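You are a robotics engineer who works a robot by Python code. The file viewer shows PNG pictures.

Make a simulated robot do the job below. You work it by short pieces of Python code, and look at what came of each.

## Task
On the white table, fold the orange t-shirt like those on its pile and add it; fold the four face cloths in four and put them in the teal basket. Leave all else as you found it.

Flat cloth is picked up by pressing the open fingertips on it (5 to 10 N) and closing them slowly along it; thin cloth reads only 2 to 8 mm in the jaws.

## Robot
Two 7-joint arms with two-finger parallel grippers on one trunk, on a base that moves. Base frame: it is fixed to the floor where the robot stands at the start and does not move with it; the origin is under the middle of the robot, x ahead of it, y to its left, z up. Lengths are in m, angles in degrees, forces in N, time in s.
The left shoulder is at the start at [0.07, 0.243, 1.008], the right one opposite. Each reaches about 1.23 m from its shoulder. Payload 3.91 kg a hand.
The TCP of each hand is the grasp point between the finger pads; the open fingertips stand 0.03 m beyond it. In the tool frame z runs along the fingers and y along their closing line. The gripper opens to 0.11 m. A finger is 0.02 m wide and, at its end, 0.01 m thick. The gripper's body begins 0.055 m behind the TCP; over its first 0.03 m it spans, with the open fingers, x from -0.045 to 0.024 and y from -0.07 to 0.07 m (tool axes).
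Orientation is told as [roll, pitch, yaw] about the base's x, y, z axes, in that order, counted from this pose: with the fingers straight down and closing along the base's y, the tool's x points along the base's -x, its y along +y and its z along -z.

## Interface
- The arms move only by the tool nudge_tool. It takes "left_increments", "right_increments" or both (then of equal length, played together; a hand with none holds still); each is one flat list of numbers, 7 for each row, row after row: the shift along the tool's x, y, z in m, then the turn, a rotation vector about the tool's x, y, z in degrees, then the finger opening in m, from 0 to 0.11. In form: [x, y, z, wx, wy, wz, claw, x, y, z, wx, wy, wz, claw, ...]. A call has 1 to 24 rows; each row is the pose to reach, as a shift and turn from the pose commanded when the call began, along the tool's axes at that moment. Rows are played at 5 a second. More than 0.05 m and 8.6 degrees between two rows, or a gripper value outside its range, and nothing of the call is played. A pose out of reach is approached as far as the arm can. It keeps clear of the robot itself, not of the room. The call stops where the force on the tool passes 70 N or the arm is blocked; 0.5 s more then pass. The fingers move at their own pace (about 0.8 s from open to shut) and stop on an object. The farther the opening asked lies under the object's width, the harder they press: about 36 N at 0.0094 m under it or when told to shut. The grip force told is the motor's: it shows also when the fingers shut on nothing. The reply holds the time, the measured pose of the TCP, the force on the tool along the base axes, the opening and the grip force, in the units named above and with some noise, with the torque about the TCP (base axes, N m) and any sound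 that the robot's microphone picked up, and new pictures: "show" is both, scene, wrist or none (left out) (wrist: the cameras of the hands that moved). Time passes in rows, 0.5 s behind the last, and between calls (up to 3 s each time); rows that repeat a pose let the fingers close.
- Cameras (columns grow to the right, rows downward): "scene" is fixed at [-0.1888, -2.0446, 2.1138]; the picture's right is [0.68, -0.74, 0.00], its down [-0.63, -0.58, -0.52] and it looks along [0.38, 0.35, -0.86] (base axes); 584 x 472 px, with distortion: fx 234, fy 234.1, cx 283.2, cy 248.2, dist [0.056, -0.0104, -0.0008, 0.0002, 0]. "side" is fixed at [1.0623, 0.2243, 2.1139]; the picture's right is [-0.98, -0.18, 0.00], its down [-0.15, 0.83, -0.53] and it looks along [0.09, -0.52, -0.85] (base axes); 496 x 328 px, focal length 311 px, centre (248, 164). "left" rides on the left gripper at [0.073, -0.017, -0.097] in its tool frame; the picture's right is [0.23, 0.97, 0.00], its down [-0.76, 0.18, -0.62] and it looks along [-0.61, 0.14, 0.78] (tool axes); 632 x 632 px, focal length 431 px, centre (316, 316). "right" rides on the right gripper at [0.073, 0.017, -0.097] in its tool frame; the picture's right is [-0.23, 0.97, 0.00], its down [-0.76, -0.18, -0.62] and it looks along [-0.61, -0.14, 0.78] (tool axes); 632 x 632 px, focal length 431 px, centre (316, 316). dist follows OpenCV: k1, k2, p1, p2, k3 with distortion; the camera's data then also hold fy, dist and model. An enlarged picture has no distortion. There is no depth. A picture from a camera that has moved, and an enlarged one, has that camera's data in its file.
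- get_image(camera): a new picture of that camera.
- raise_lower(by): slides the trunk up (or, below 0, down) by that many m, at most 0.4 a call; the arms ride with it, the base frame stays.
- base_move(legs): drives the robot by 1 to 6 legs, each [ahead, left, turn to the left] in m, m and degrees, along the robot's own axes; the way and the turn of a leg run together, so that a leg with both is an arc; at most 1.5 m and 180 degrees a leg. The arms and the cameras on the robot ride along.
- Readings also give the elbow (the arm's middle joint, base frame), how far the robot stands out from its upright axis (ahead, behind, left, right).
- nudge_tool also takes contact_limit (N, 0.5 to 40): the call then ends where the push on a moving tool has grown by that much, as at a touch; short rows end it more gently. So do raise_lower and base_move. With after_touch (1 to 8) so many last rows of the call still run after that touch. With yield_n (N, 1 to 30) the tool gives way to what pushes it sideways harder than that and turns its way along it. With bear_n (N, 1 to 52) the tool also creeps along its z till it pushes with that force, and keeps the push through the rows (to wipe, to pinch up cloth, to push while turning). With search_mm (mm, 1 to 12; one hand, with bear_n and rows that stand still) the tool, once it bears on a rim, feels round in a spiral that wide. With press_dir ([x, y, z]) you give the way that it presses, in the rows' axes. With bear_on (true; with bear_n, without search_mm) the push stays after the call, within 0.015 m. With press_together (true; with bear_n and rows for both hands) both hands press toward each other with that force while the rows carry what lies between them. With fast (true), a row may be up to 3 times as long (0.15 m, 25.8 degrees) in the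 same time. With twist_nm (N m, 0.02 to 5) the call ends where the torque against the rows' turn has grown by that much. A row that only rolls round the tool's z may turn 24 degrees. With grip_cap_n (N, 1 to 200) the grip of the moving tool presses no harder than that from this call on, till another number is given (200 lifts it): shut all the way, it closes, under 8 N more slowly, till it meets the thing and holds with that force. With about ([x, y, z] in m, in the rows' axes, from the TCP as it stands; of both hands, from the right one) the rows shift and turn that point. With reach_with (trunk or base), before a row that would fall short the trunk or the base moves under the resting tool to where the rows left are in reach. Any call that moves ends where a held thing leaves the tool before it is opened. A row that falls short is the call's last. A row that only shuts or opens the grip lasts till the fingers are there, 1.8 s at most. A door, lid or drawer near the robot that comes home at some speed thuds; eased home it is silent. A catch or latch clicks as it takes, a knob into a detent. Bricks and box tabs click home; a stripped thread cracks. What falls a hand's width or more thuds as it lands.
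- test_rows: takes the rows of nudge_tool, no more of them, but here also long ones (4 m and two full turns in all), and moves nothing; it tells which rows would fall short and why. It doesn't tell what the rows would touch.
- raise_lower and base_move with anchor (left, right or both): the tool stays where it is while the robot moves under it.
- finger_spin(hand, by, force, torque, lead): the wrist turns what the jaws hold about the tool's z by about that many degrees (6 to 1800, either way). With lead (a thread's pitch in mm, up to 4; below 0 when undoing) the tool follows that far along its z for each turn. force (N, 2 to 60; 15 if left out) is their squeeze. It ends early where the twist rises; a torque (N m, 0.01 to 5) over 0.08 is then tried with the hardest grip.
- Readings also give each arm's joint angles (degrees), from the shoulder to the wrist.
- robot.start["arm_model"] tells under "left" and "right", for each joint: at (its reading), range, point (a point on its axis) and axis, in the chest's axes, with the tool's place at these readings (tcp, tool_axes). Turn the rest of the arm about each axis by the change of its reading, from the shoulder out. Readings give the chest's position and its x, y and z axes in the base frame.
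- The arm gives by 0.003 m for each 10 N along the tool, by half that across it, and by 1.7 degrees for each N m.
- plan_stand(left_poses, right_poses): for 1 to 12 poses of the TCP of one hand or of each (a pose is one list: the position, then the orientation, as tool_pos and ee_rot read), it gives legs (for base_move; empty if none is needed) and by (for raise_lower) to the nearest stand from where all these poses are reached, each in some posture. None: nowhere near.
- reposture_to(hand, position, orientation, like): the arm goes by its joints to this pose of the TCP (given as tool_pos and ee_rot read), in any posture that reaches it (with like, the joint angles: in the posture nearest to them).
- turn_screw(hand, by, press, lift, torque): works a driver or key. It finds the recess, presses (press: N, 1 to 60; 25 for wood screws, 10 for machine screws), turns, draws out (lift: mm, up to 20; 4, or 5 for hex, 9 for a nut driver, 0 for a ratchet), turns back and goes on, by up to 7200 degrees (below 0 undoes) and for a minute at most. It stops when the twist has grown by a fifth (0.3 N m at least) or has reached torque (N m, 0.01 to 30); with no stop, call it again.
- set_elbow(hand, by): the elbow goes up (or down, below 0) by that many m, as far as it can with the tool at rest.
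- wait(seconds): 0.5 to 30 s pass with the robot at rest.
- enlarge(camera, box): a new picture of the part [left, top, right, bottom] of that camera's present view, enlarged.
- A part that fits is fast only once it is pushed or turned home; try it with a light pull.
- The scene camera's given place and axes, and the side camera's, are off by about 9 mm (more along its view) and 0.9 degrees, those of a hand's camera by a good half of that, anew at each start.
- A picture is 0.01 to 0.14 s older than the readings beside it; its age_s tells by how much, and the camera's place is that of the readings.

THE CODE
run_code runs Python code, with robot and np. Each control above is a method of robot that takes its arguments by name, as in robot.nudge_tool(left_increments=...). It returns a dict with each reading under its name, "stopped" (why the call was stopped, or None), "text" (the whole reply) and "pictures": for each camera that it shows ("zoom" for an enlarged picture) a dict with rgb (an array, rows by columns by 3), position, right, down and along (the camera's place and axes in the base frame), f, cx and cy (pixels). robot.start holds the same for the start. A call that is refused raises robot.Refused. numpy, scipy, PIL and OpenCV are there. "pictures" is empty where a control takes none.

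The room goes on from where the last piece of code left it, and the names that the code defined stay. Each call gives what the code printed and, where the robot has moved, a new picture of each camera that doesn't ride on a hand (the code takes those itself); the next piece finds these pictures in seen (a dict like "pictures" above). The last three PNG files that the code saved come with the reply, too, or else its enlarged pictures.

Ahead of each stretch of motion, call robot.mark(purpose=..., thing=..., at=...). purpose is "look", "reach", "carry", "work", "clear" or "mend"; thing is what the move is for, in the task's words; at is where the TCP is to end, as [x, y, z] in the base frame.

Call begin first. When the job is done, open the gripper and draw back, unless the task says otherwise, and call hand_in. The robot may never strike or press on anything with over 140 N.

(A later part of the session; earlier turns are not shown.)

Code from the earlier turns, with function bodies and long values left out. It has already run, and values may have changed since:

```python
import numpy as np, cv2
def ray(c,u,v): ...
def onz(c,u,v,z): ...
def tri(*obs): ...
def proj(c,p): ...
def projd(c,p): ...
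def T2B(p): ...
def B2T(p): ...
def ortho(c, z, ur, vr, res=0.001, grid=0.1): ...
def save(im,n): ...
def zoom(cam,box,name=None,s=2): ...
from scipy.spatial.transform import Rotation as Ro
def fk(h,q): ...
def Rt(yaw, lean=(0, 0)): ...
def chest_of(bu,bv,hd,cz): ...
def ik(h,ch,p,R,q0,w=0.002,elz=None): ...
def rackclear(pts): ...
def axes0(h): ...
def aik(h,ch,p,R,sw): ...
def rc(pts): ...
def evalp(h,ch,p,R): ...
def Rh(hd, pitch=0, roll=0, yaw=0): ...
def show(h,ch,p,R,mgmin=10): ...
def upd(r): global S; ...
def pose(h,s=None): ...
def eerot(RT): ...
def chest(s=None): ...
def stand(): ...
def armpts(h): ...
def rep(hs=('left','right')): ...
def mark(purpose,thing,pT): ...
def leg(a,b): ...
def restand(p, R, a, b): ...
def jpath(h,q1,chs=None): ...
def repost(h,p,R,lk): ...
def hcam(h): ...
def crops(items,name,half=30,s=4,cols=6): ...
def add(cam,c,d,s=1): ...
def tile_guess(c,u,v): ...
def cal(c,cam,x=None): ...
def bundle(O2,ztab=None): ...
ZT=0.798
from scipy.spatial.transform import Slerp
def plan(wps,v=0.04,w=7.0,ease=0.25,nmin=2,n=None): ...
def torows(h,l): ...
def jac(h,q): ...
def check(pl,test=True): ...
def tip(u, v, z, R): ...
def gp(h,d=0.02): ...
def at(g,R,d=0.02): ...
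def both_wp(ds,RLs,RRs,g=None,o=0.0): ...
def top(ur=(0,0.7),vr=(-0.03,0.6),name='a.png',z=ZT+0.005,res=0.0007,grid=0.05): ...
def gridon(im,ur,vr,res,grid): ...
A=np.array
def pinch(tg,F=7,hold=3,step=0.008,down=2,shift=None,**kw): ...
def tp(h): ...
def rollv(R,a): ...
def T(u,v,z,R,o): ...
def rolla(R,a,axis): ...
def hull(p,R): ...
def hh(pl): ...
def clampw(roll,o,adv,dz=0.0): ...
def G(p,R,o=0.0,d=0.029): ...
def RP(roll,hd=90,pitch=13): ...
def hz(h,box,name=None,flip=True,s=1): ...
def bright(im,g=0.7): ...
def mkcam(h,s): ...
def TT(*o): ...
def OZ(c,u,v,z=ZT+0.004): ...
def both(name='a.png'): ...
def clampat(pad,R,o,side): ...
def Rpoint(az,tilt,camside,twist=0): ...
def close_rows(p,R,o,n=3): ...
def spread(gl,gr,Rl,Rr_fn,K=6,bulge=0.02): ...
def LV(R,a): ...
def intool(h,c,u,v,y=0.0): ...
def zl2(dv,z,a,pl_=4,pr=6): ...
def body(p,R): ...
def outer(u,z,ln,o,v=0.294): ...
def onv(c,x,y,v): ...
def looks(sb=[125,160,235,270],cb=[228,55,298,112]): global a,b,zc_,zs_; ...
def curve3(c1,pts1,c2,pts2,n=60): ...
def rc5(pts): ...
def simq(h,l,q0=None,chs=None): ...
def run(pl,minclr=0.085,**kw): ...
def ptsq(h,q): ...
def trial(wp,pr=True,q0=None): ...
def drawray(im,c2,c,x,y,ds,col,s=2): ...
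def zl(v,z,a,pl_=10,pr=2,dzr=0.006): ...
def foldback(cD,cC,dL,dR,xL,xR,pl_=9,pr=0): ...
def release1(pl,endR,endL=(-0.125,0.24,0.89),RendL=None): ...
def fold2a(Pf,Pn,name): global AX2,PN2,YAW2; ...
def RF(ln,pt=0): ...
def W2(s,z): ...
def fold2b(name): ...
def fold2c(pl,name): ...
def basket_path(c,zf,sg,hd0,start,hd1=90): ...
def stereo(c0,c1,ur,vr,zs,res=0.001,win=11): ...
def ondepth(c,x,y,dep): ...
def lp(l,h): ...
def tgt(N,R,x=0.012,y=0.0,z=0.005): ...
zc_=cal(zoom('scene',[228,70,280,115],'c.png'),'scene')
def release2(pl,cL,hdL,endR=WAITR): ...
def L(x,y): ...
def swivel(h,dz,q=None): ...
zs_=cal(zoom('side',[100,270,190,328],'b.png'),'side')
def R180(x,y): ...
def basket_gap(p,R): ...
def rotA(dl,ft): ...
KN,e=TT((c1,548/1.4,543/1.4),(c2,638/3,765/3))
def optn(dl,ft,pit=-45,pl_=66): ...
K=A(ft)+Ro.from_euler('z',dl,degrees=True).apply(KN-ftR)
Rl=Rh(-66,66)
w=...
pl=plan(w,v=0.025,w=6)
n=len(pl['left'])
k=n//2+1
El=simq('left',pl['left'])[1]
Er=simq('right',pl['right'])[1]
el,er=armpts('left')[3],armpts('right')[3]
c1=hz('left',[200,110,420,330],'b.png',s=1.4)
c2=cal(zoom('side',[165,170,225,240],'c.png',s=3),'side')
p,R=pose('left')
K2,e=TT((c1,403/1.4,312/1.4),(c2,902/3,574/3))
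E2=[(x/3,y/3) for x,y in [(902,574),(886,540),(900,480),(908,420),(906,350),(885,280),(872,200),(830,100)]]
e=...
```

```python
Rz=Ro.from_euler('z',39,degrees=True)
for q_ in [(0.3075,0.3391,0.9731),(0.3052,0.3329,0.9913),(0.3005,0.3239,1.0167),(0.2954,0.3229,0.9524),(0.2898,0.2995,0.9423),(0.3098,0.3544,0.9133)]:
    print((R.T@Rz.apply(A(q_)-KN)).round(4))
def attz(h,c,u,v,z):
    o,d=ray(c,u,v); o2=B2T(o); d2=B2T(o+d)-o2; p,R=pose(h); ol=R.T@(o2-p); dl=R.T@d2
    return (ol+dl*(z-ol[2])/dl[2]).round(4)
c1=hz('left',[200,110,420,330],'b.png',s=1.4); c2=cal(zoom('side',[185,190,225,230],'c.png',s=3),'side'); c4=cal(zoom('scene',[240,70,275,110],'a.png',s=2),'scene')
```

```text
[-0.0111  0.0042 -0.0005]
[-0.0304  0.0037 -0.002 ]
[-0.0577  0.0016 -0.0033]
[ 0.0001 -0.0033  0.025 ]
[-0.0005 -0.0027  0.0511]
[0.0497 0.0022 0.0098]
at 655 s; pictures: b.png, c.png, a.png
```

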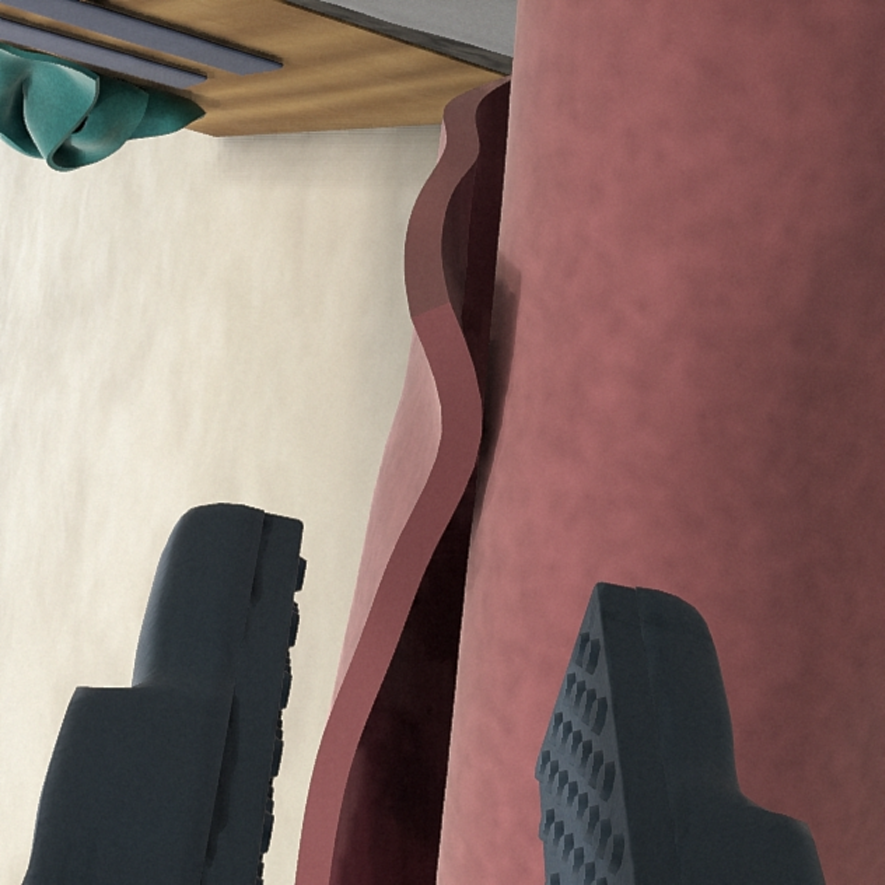

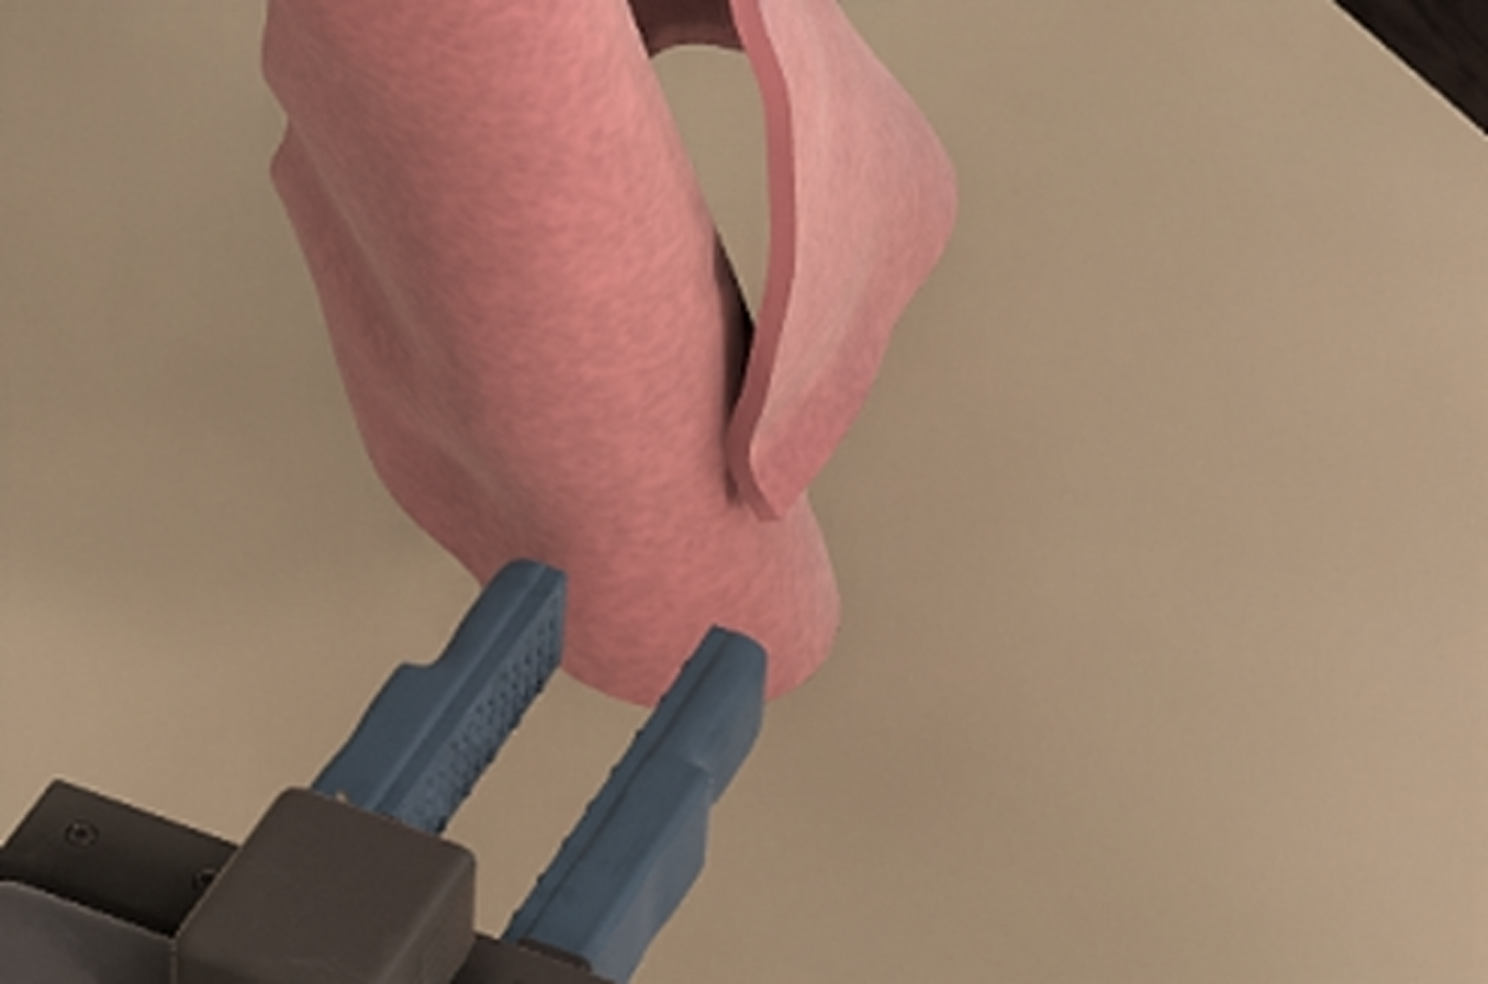

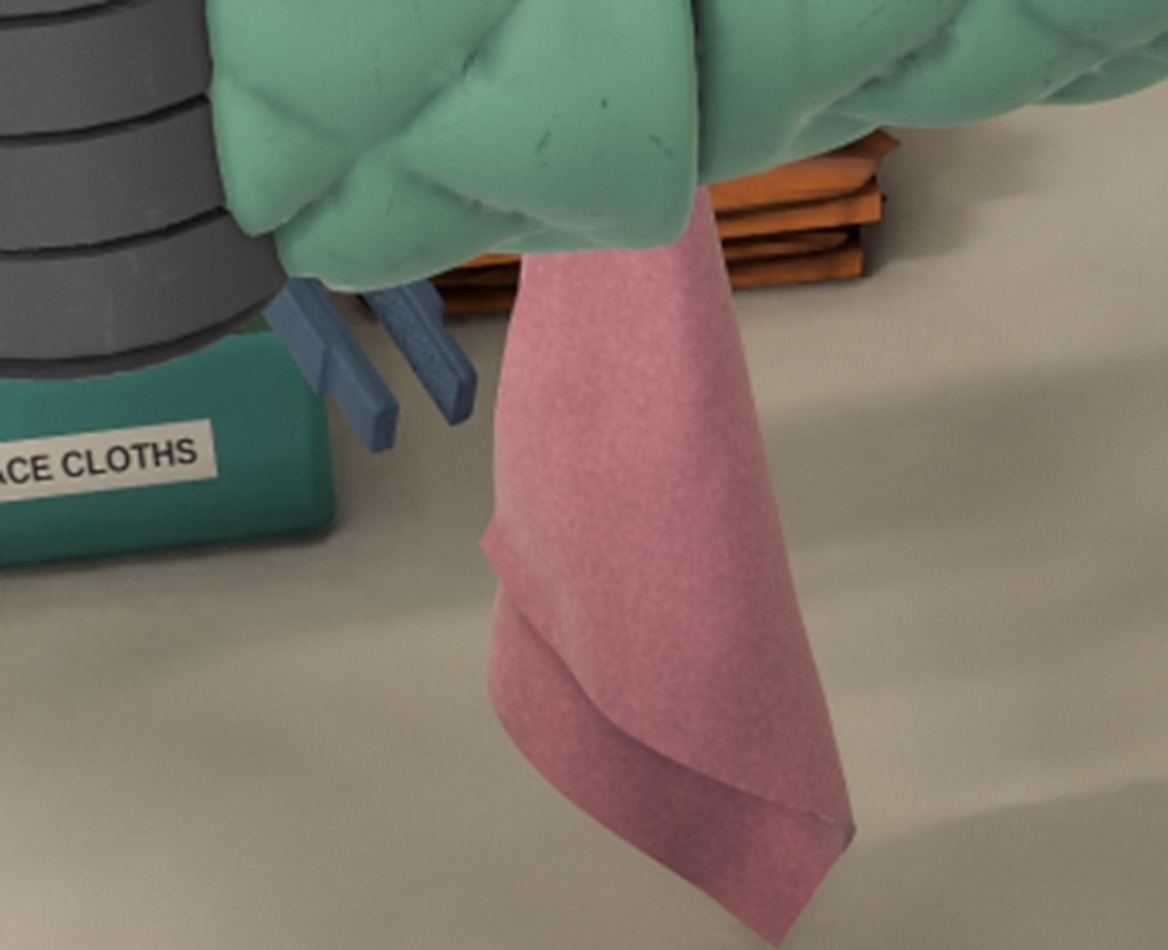

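```python
K2,e=TT((c1,431/1.4,311/1.4),(c2,770/3,518/3)); print(K2,e,R.T@(K2-p))
K3,e=TT((c1,431/1.4,311/1.4),(c2,770/3,518/3),(c4,482/2,543/2)); print(K3,e,R.T@(K3-p))
z0=(R.T@(K2-p))[2]
for (x,y),xs in [((481,430),482),((430,560),467),((365,730),452),((333,860),440)]:
    print('inner face',attz('left',c1,x/1.4,y/1.4,z0-0.001),'fold',attz('left',c1,xs/1.4,y/1.4,z0+0.006))
```

```text
[0.2416 0.1839 0.9613] [0.0005, 0.0005] [ 0.0105 -0.0022  0.0749]
[0.2409 0.1841 0.961 ] [0.0001, 0.0012, 0.0013] [ 0.011  -0.0027  0.0746]
inner face [-0.0005  0.0054  0.0739] fold [-0.0037  0.0064  0.0809]
inner face [-0.0173  0.0035  0.0739] fold [-0.0202  0.0086  0.0809]
inner face [-0.0419  0.001   0.0739] fold [-0.0444  0.0124  0.0809]
inner face [-0.0629  0.001   0.0739] fold [-0.0655  0.0157  0.0809]
at 655 s; pictures: none, as the robot has not moved
```

```python
offs=[(-0.046,-0.0072,0.028),(-0.050,-0.0075,0.052),(-0.040,-0.014,0.062),(-0.018,-0.020,0.068),(0.0,-0.021,0.070)]
w={'left':[(p+R@A(o_),R,0.0236) for o_ in offs]}
pl=plan(w,v=0.009,w=5); check(pl,False); assert hh(pl).min()>0.05
mark('reach','pink face cloth',pl['left'][-1][0]); run(pl); rep(['left'])
a,b=both('a.png'); c1=hz('left',[210,180,410,380],'b.png',s=1.4); c2=cal(zoom('side',[185,190,225,230],'c.png',s=3),'side')
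```

```text
left 19 rows; qend [ 52.  33. -73.  86. 126. -70. -89.] margin [114.  56.  74.  55.  36.  40.  82.] err 0.000 el end [-0.34  0.26  1.13] el zmin 1.13 umax -0.33 clr 0.15
left p [0.2244 0.1768 0.9733] z [ 0.37 -0.83 -0.41] y [0.91 0.41 0.01] open 0.0236 grip 0.0 F [ 2.4  1.4 -1. ] q [ 52.  34. -73.  88. 126. -69. -88.] el [-0.34  0.27  1.13] clr 0.19
t 659.7 stopped None stand [-0.177 -0.397 55.6  ] chest z 1.413 []
at 660 s; pictures: scene, side, a.png, b.png, c.png
```

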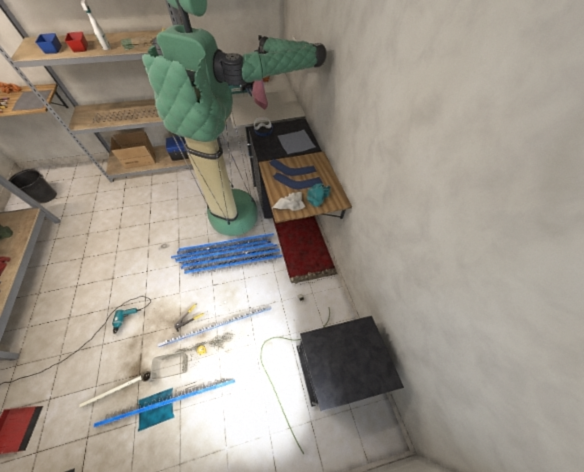

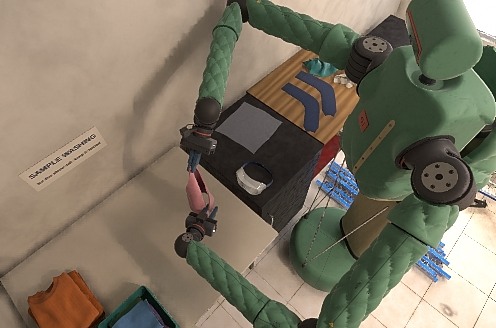

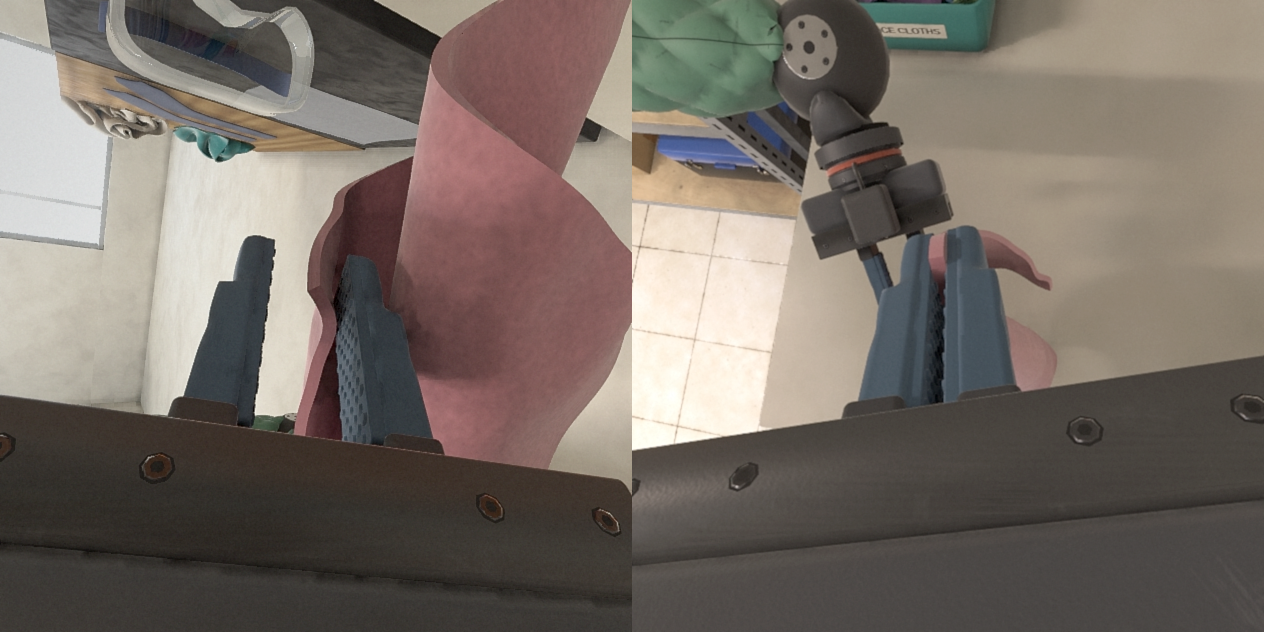

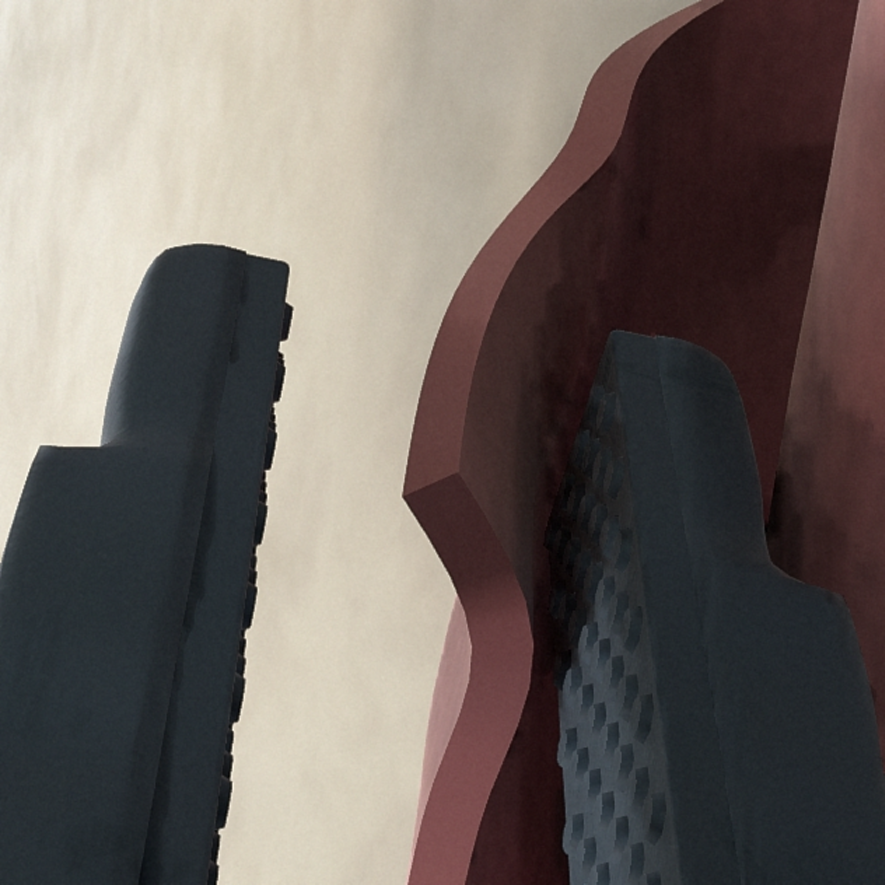

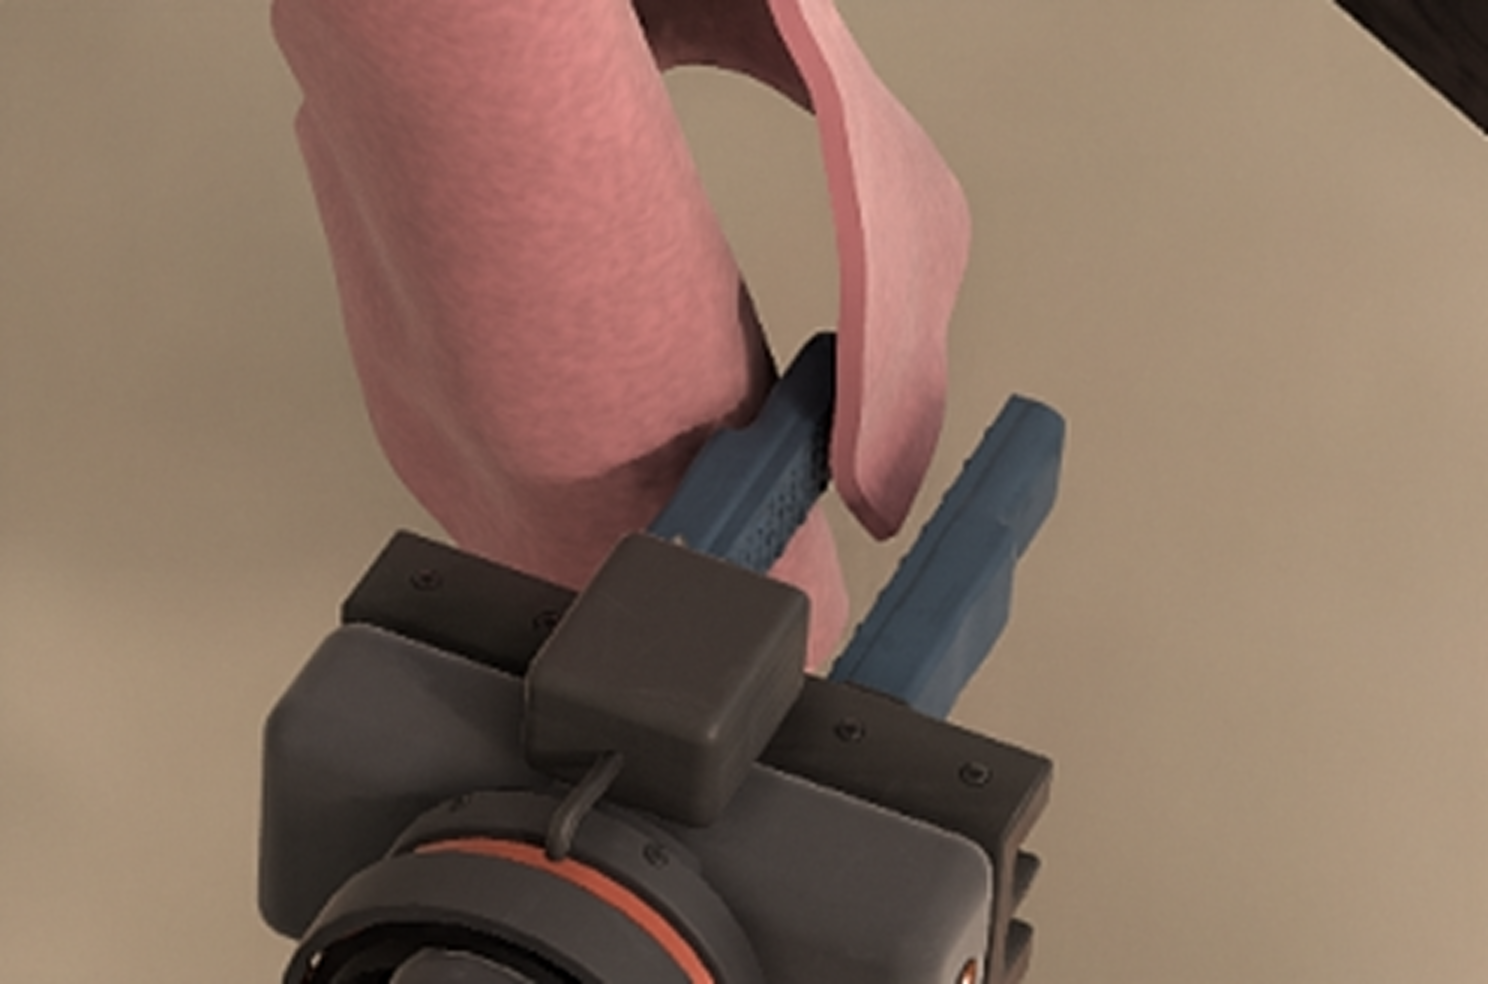

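```python
p,R=pose('left')
N3,e=TT((c1,431/1.4,485/1.4),(c2,886/3,538/3)); d=R.T@(N3-p); print(N3,e,d)
assert abs(d[0]-0.011)<0.006 and -0.002<d[2]<0.014
pg=tgt(N3,R,0.0115,d[1],0.005)
run({'left':close_rows(pg,R,0.0236,2)}); rep(['left'])
a,b=both(None); c1=hz('left',[240,200,380,340],'b.png',s=1.3)
v0=0.165
Rr0=pose('right')[1]; Rr1=LV(rollv(Rh(180),6),10); slr=Slerp([0,1],Ro.from_matrix([Rr0,Rr1]))
w=spread((0.112,v0,1.08),(0.360,v0,1.08),LV(Rh(0,11),10),lambda s: slr(s).as_matrix(),bulge=0.04)
pl=plan(w,v=0.03,w=7); check(pl,False); print(hh(pl))
print(np.round([np.linalg.norm(a_[0]+a_[1][:,2]*0.005+a_[1][:,0]*0.011-b_[0]-b_[1][:,2]*0.005-b_[1][:,0]*0.0125) for a_,b_ in zip(pl['left'],pl['right'])],3))
print(simq('left',pl['left'])[0][:,5].round(),simq('right',pl['right'])[0][:,5].round(),simq('right',pl['right'])[1][:,0].round(3))
```

```text
[0.2246 0.1737 0.9638] [0.0003, 0.0003] [ 0.0075 -0.0011  0.0066]
left p [0.2257 0.1734 0.9756] z [ 0.37 -0.83 -0.41] y [0.91 0.41 0.  ] open 0.0028 grip 36.2 F [ 2.3  1.2 -1. ] q [ 52.  33. -73.  88. 126. -68. -88.] el [-0.34  0.27  1.13] clr 0.19
t 661.6 stopped None stand [-0.177 -0.397 55.6  ] chest z 1.4129 []
left 21 rows; qend [ 79.  43. -93. 126.  63. -82.  29.] margin [91. 56. 54. 18. 39. 33. 85.] err 0.000 el end [-0.38  0.33  1.33] el zmin 1.14 umax -0.34 clr 0.14
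right 21 rows; qend [ 85.  43. -97. 105.  85. -70. -63.] margin [78. 66. 47. 23. 79. 45. 20.] err 0.000 el end [ 0.58 -0.32  1.37] el zmin 1.37 umax 0.60 
[0.133 0.131 0.129 0.126 0.122 0.12  0.121 0.124 0.129 0.136 0.142 0.143 0.141 0.142 0.145 0.146 0.143 0.142 0.142 0.142 0.143]
[0.262 0.263 0.263 0.263 0.262 0.262 0.263 0.265 0.266 0.267 0.268 0.27  0.271 0.272 0.274 0.275 0.276 0.277 0.278 0.278 0.278]
[-68. -66. -64. -61. -58. -55. -53. -51. -51. -51. -52. -55. -58. -61. -65. -69. -73. -76. -79. -80. -82.] [-40. -42. -44. -46. -48. -51. -54. -56. -58. -60. -62. -64. -65. -66. -67. -68. -69. -69. -69. -70. -70.] [0.6   0.6   0.6   0.599 0.599 0.598 0.598 0.597 0.596 0.595 0.594 0.593 0.592 0.591 0.589 0.588 0.586 0.585 0.584 0.583 0.582]
at 662 s; pictures: scene, side, b.png
```

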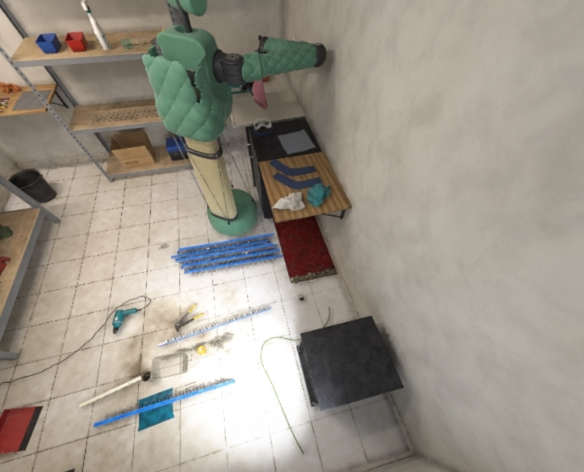

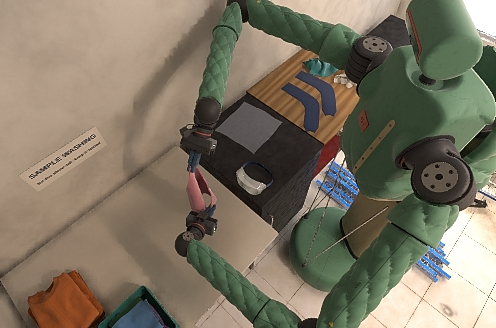

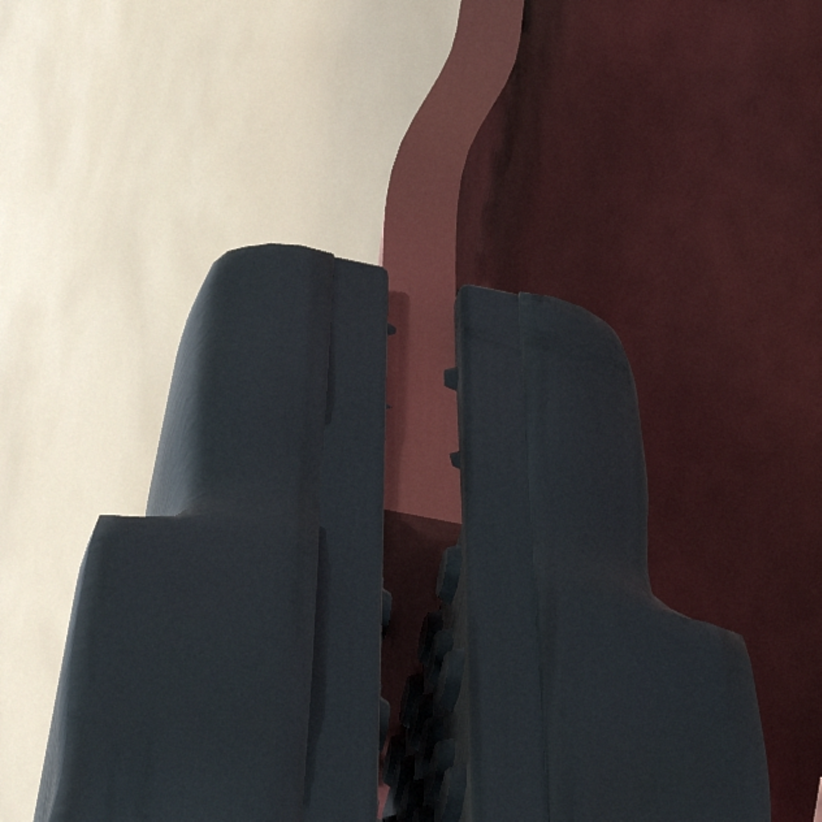

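```python
uL,uR=0.114,0.359; pr=4
Rr1=LV(rollv(Rh(180),pr+2),10); slr=Slerp([0,1],Ro.from_matrix([Rr0,Rr1]))
w=spread((uL,v0,1.08),(uR,v0,1.078),LV(Rh(0,10),10),lambda s: slr(s).as_matrix(),bulge=0.04)
seq=[zl(v0+0.015,ZT+0.258,8,9,pr,-0.002),zl(v0+0.07,ZT+0.22,3,8,pr,-0.002),zl(v0+0.18,ZT+0.12,0,8,pr,-0.002)]
w2={'left':w['left']+[s[0] for s in seq],'right':w['right']+[s[1] for s in seq]}
pl2=plan(w2,v=0.03,w=7); check(pl2,False); print(simq('left',pl2['left'])[2].round(3))
pl=plan(w,v=0.03,w=7); check(pl)
```

```text
left 31 rows; qend [ 71.  43. -95.  98.  73. -67.   2.] margin [91. 56. 52. 18. 39. 33. 85.] err 0.000 el end [-0.4   0.32  1.28] el zmin 1.13 umax -0.34 clr 0.12
right 31 rows; qend [ 77.  17. -99.  64.  88. -72. -77.] margin [78. 40. 47. 23. 76. 42. 20.] err 0.000 el end [ 0.46 -0.12  1.29] el zmin 1.29 umax 0.60 
[0.173 0.171 0.167 0.163 0.16  0.157 0.155 0.154 0.154 0.155 0.156 0.153 0.151 0.148 0.145 0.143 0.14  0.138 0.136 0.136 0.138 0.139 0.141 0.142 0.136 0.131
 0.127 0.123 0.12  0.118 0.117]
left 21 rows; qend [ 79.  42. -93. 126.  64. -82.  29.] margin [91. 56. 54. 18. 39. 33. 85.] err 0.000 el end [-0.38  0.34  1.33] el zmin 1.14 umax -0.34 clr 0.13
right 21 rows; qend [ 85.  43. -97. 105.  84. -70. -63.] margin [78. 66. 47. 23. 80. 45. 20.] err 0.000 el end [ 0.58 -0.32  1.37] el zmin 1.37 umax 0.60 
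every row is in reach
at 665 s; pictures: scene, side
```

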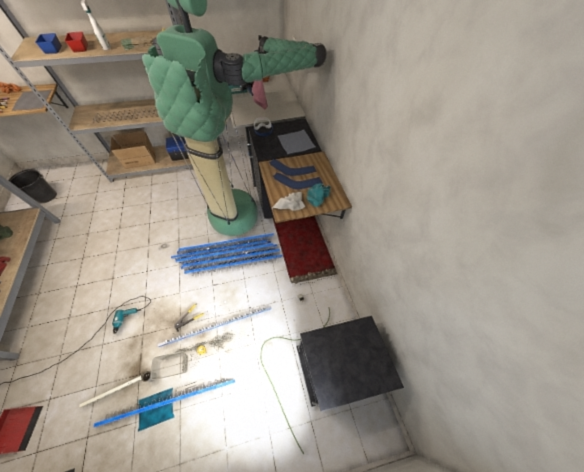

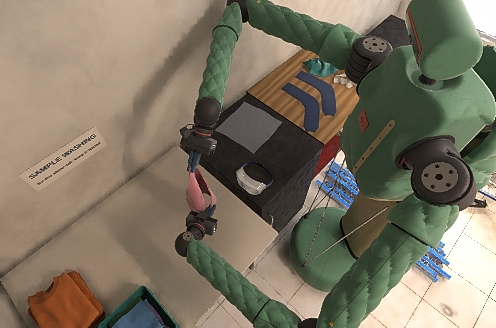

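```python
mark('work','pink face cloth',pl['right'][-1][0]); run(pl); rep(); print(rc5(armpts('left')))
```

```text
left p [0.1086 0.1603 1.1088] z [ 0.18  0.17 -0.97] y [-0.    0.98  0.18] open 0.0028 grip 35.7 F [ 0.1  0.9 -0.5] q [ 79.  43. -92. 127.  63. -83.  30.] el [-0.38  0.34  1.33] clr 0.13
right p [0.3606 0.1606 1.1058] z [-0.11  0.17 -0.98] y [ 0.   -0.99 -0.17] open 0.0031 grip 14.1 F [-0.3  0.6  0. ] q [ 86.  43. -97. 106.  84. -70. -62.] el [ 0.58 -0.33  1.38] 
t 669.3 stopped None stand [-0.177 -0.397 55.6  ] chest z 1.4124 []
0.13465398808850598
at 669 s; pictures: scene, side
```

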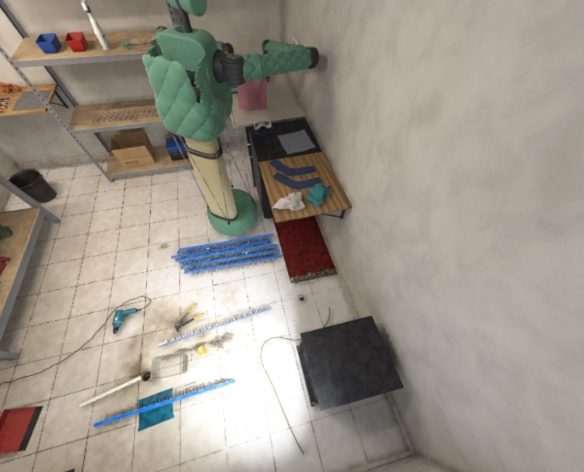

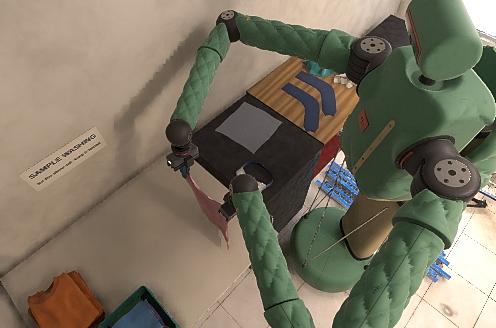

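```python
looks([170,165,260,260],[228,60,285,115])
```

```text
at 671 s; pictures: a.png, b.png, c.png
```

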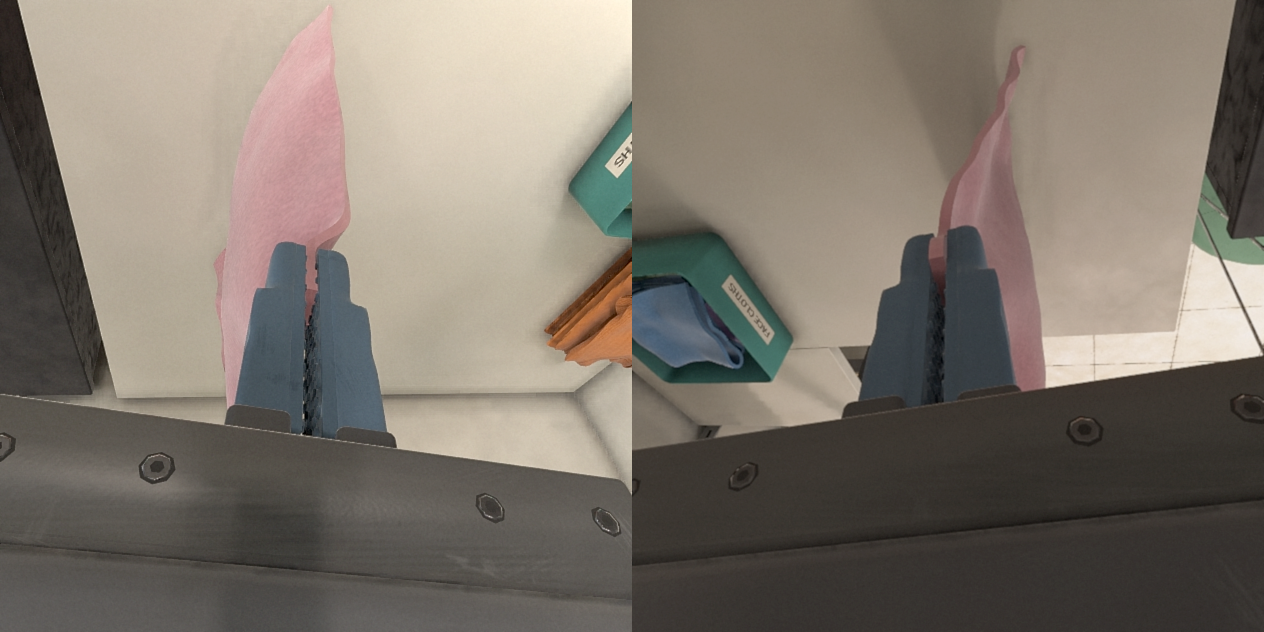

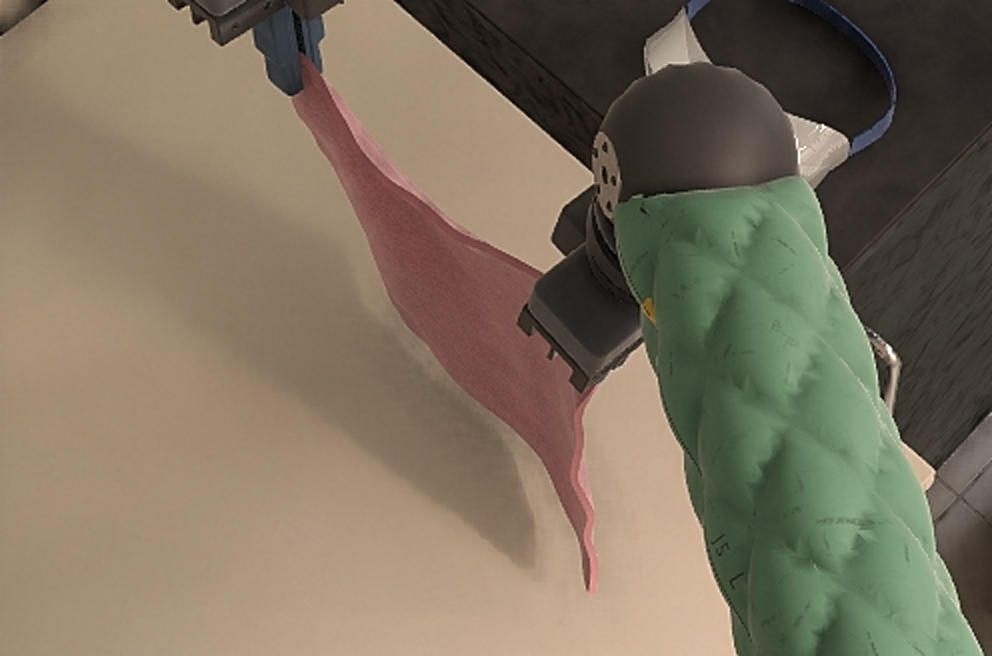

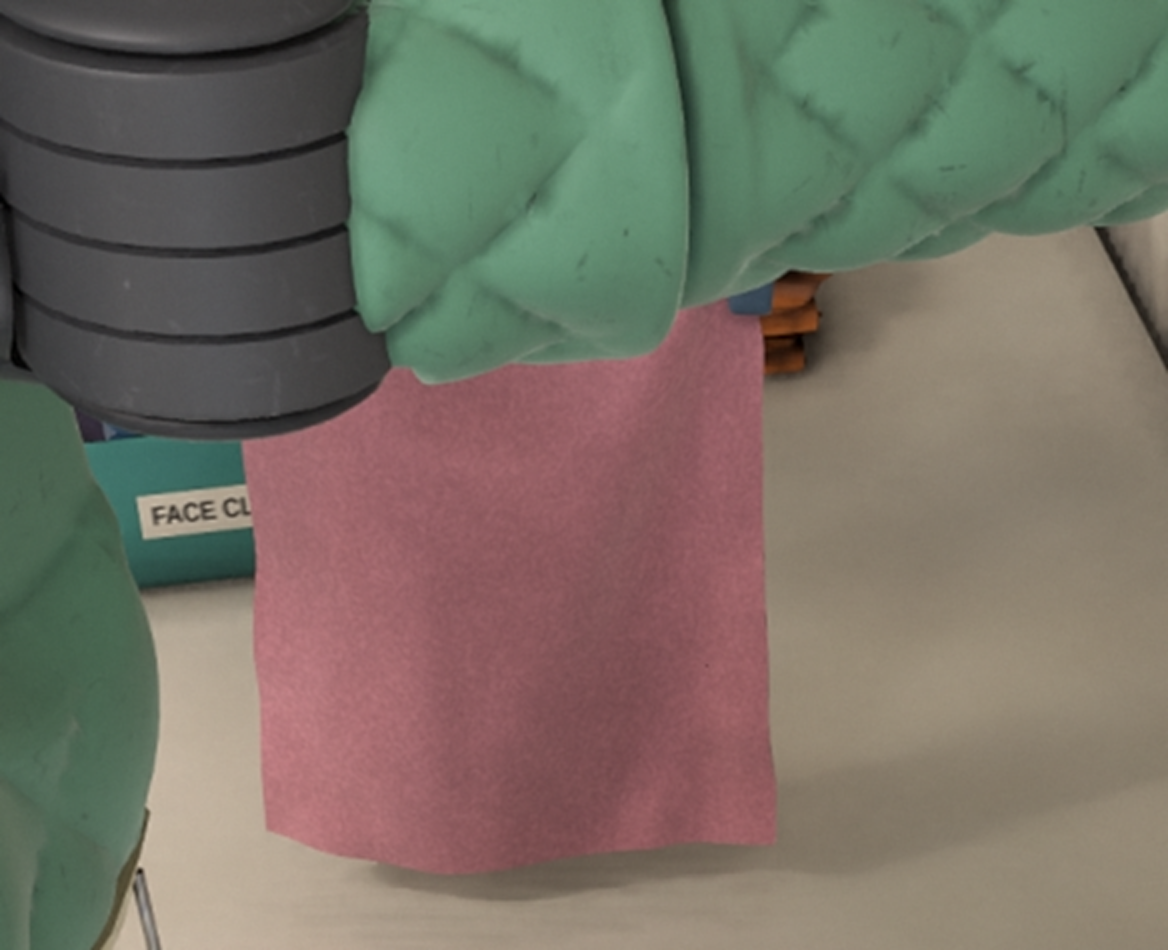

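```python
print(TT((zc_,267/2,829/2),(zs_,592/2,591/2)),TT((a,330,6),(zs_,592/2,591/2)),TT((zc_,777/2,843/2),(b,1020-632,47)))
print(curve3(zc_,[(340/2,857/2),(450/2,874/2),(560/2,860/2),(660/2,845/2)],zs_,[(x/2,y/2) for x,y in [(590,590),(570,520),(545,465),(500,420),(450,370),(400,315),(380,280)]]))
```

```text
(array([0.0919, 0.2086, 0.8336]), [0.0016, 0.0016]) (array([0.0918, 0.2094, 0.838 ]), [0.0007, 0.0007]) (array([0.3539, 0.1482, 0.8267]), [0.0001, 0.0001])
[(array([0.1257, 0.1922, 0.8231]), 0.0002), (array([0.1811, 0.1715, 0.8188]), 0.0002), (array([0.2401, 0.1711, 0.8192]), 0.0), (array([0.2943, 0.1698, 0.8214]), 0.0002)]
at 671 s; pictures: none, as the robot has not moved
```

```python
seq=[zl(v0+0.018,ZT+0.262,8,9,pr,0.0),zl(v0+0.075,ZT+0.225,3,8,pr,0.0),zl(v0+0.18,ZT+0.12,0,8,pr,0.0)]
pl=plan({'left':[s[0] for s in seq],'right':[s[1] for s in seq]},v=0.022,w=6); check(pl,False); assert hh(pl).min()>0.06
mark('work','pink face cloth',pl['right'][-1][0]); run(pl); rep(); looks([130,160,270,270],[228,70,290,120])
```

```text
left 15 rows; qend [ 71.  44. -94.  98.  73. -67.   1.] margin [ 91.  66.  53.  19.  91.  33. 143.] err 0.000 el end [-0.4   0.32  1.27] el zmin 1.27 umax -0.38 clr 0.12
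right 15 rows; qend [  77.   17. -100.   65.   89.  -72.  -77.] margin [85. 40. 47. 40. 75. 42. 95.] err 0.000 el end [ 0.46 -0.12  1.29] el zmin 1.29 umax 0.58 
left p [0.1082 0.3457 0.9457] z [ 0.14 -0.   -0.99] y [ 0.  1. -0.] open 0.0028 grip 35.6 F [ 0.5  0.9 -0.6] q [ 71.  44. -94.  99.  73. -68.   2.] el [-0.41  0.32  1.27] clr 0.14
right p [0.3616 0.3446 0.9476] z [-0.07  0.   -1.  ] y [ 0. -1. -0.] open 0.0031 grip 13.5 F [-0.7  0.9  0. ] q [  78.   19. -100.   67.   88.  -71.  -75.] el [ 0.47 -0.13  1.3 ] 
t 675.0 stopped None stand [-0.177 -0.397 55.6  ] chest z 1.4129 []
at 675 s; pictures: scene, side, a.png, b.png, c.png
```

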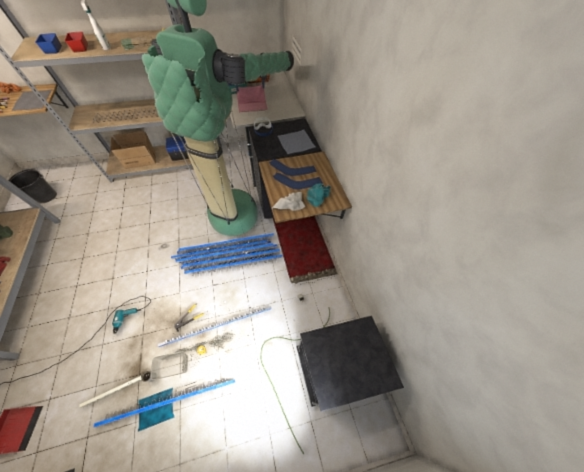

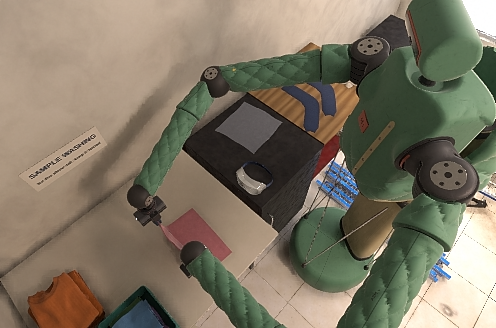

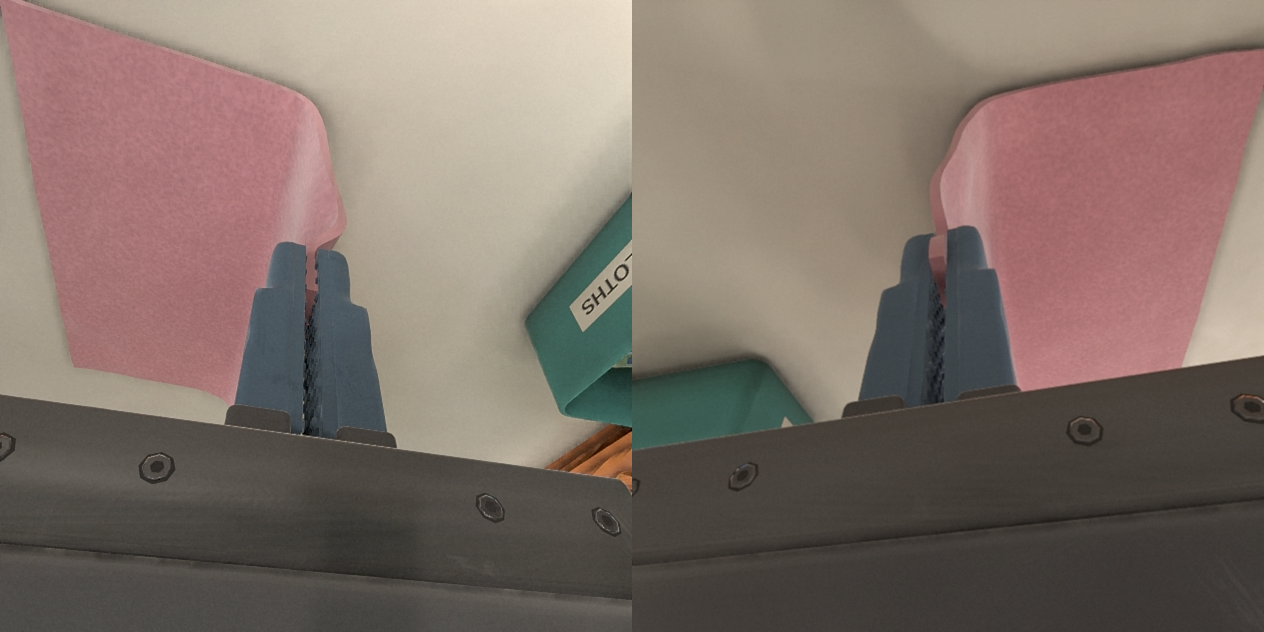

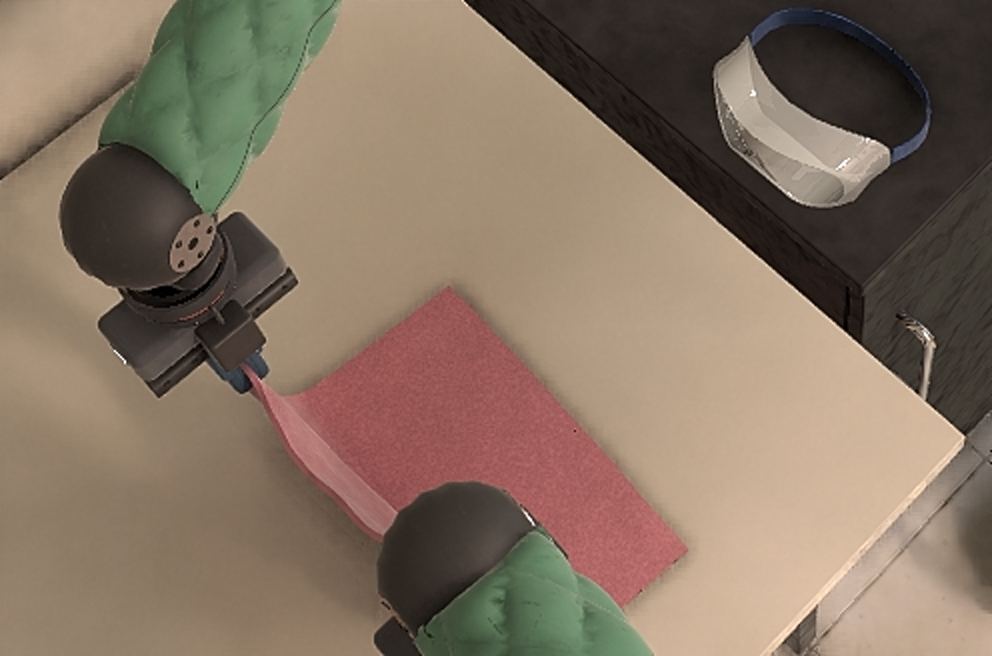

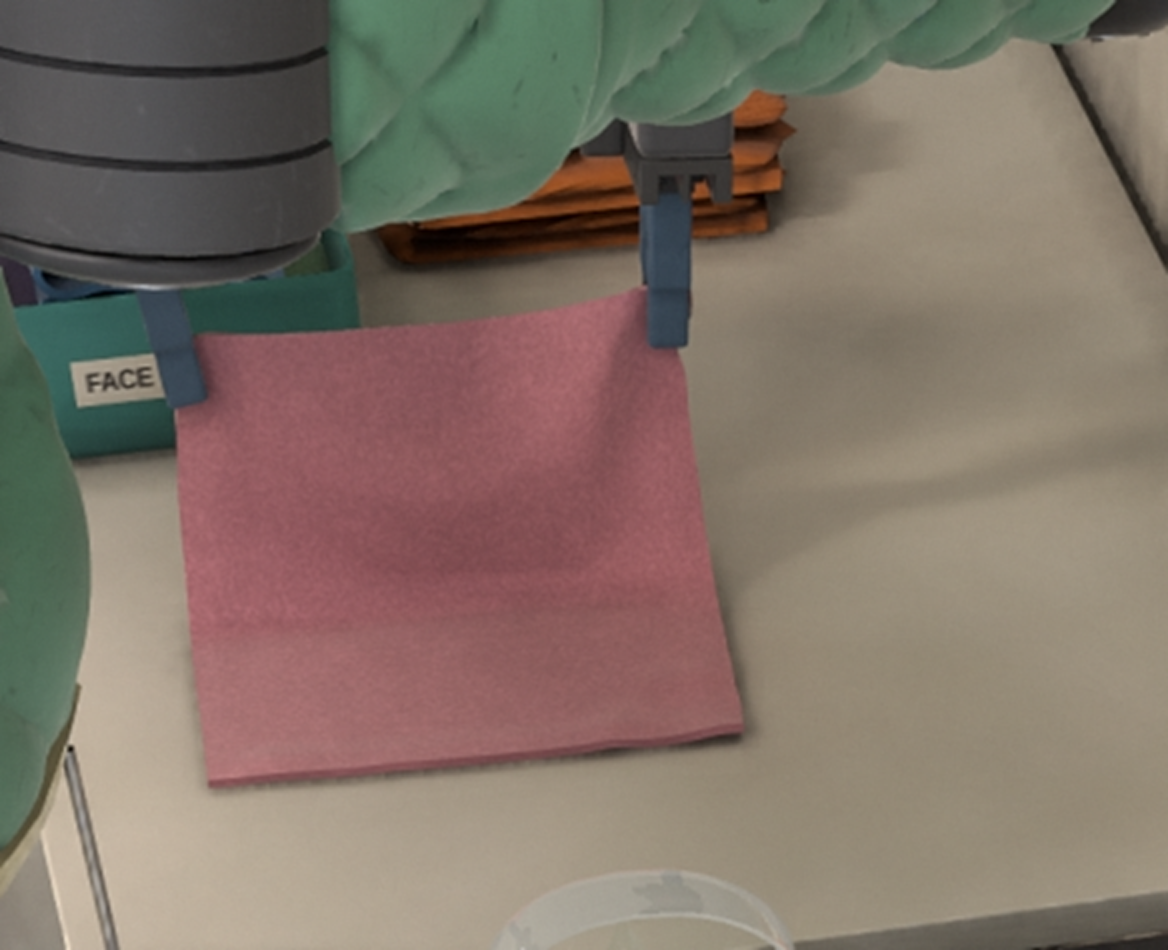

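```python
z=ZT+0.005
print('C',OZ(zs_,449/2,286/2,z),OZ(a,75,366,z),OZ(zc_,741/2,725/2,z),OZ(b,630,50,z))
print('D',OZ(zs_,688/2,550/2,z),OZ(zc_,208/2,781/2,z),OZ(a,5,2,z))
cC=(0.364,0.181); cD=(0.088,0.198)
pl=foldback(cD,cC,0.023,0.026,0.014,0.016,pl_=8,pr=3); check(pl,False); print(hh(pl).min())
print('hull z',[min(hull(p,R)[:38,2].min() for p,R,_ in pl[h])-ZT for h in pl], simq('right',pl['right'])[0][:,5].round())
```

```text
C [0.3656 0.185  0.803 ] [0.3661 0.1848 0.803 ] [0.3616 0.1911 0.803 ] [0.3633 0.1849 0.803 ]
D [0.0865 0.1984 0.803 ] [0.0852 0.1999 0.803 ] [0.0885 0.1995 0.803 ]
left 12 rows; qend [  62.   35. -109.  111.   13.  -85.   35.] margin [ 99.  58.  38.  32.  93.  30. 137.] err 0.000 el end [-0.34  0.3   1.18] el zmin 1.18 umax -0.34 clr 0.12
right 12 rows; qend [ 60.  41. -97.  97.  28. -34. -35.] margin [93. 42. 44. 47. 76. 46. 97.] err 0.000 el end [ 0.54 -0.35  1.19] el zmin 1.19 umax 0.55 
0.13
hull z [np.float64(0.037495296733247696), np.float64(0.03956603606426723)] [-69. -66. -61. -55. -51. -47. -43. -40. -37. -36. -34. -34.]
at 675 s; pictures: none, as the robot has not moved
```

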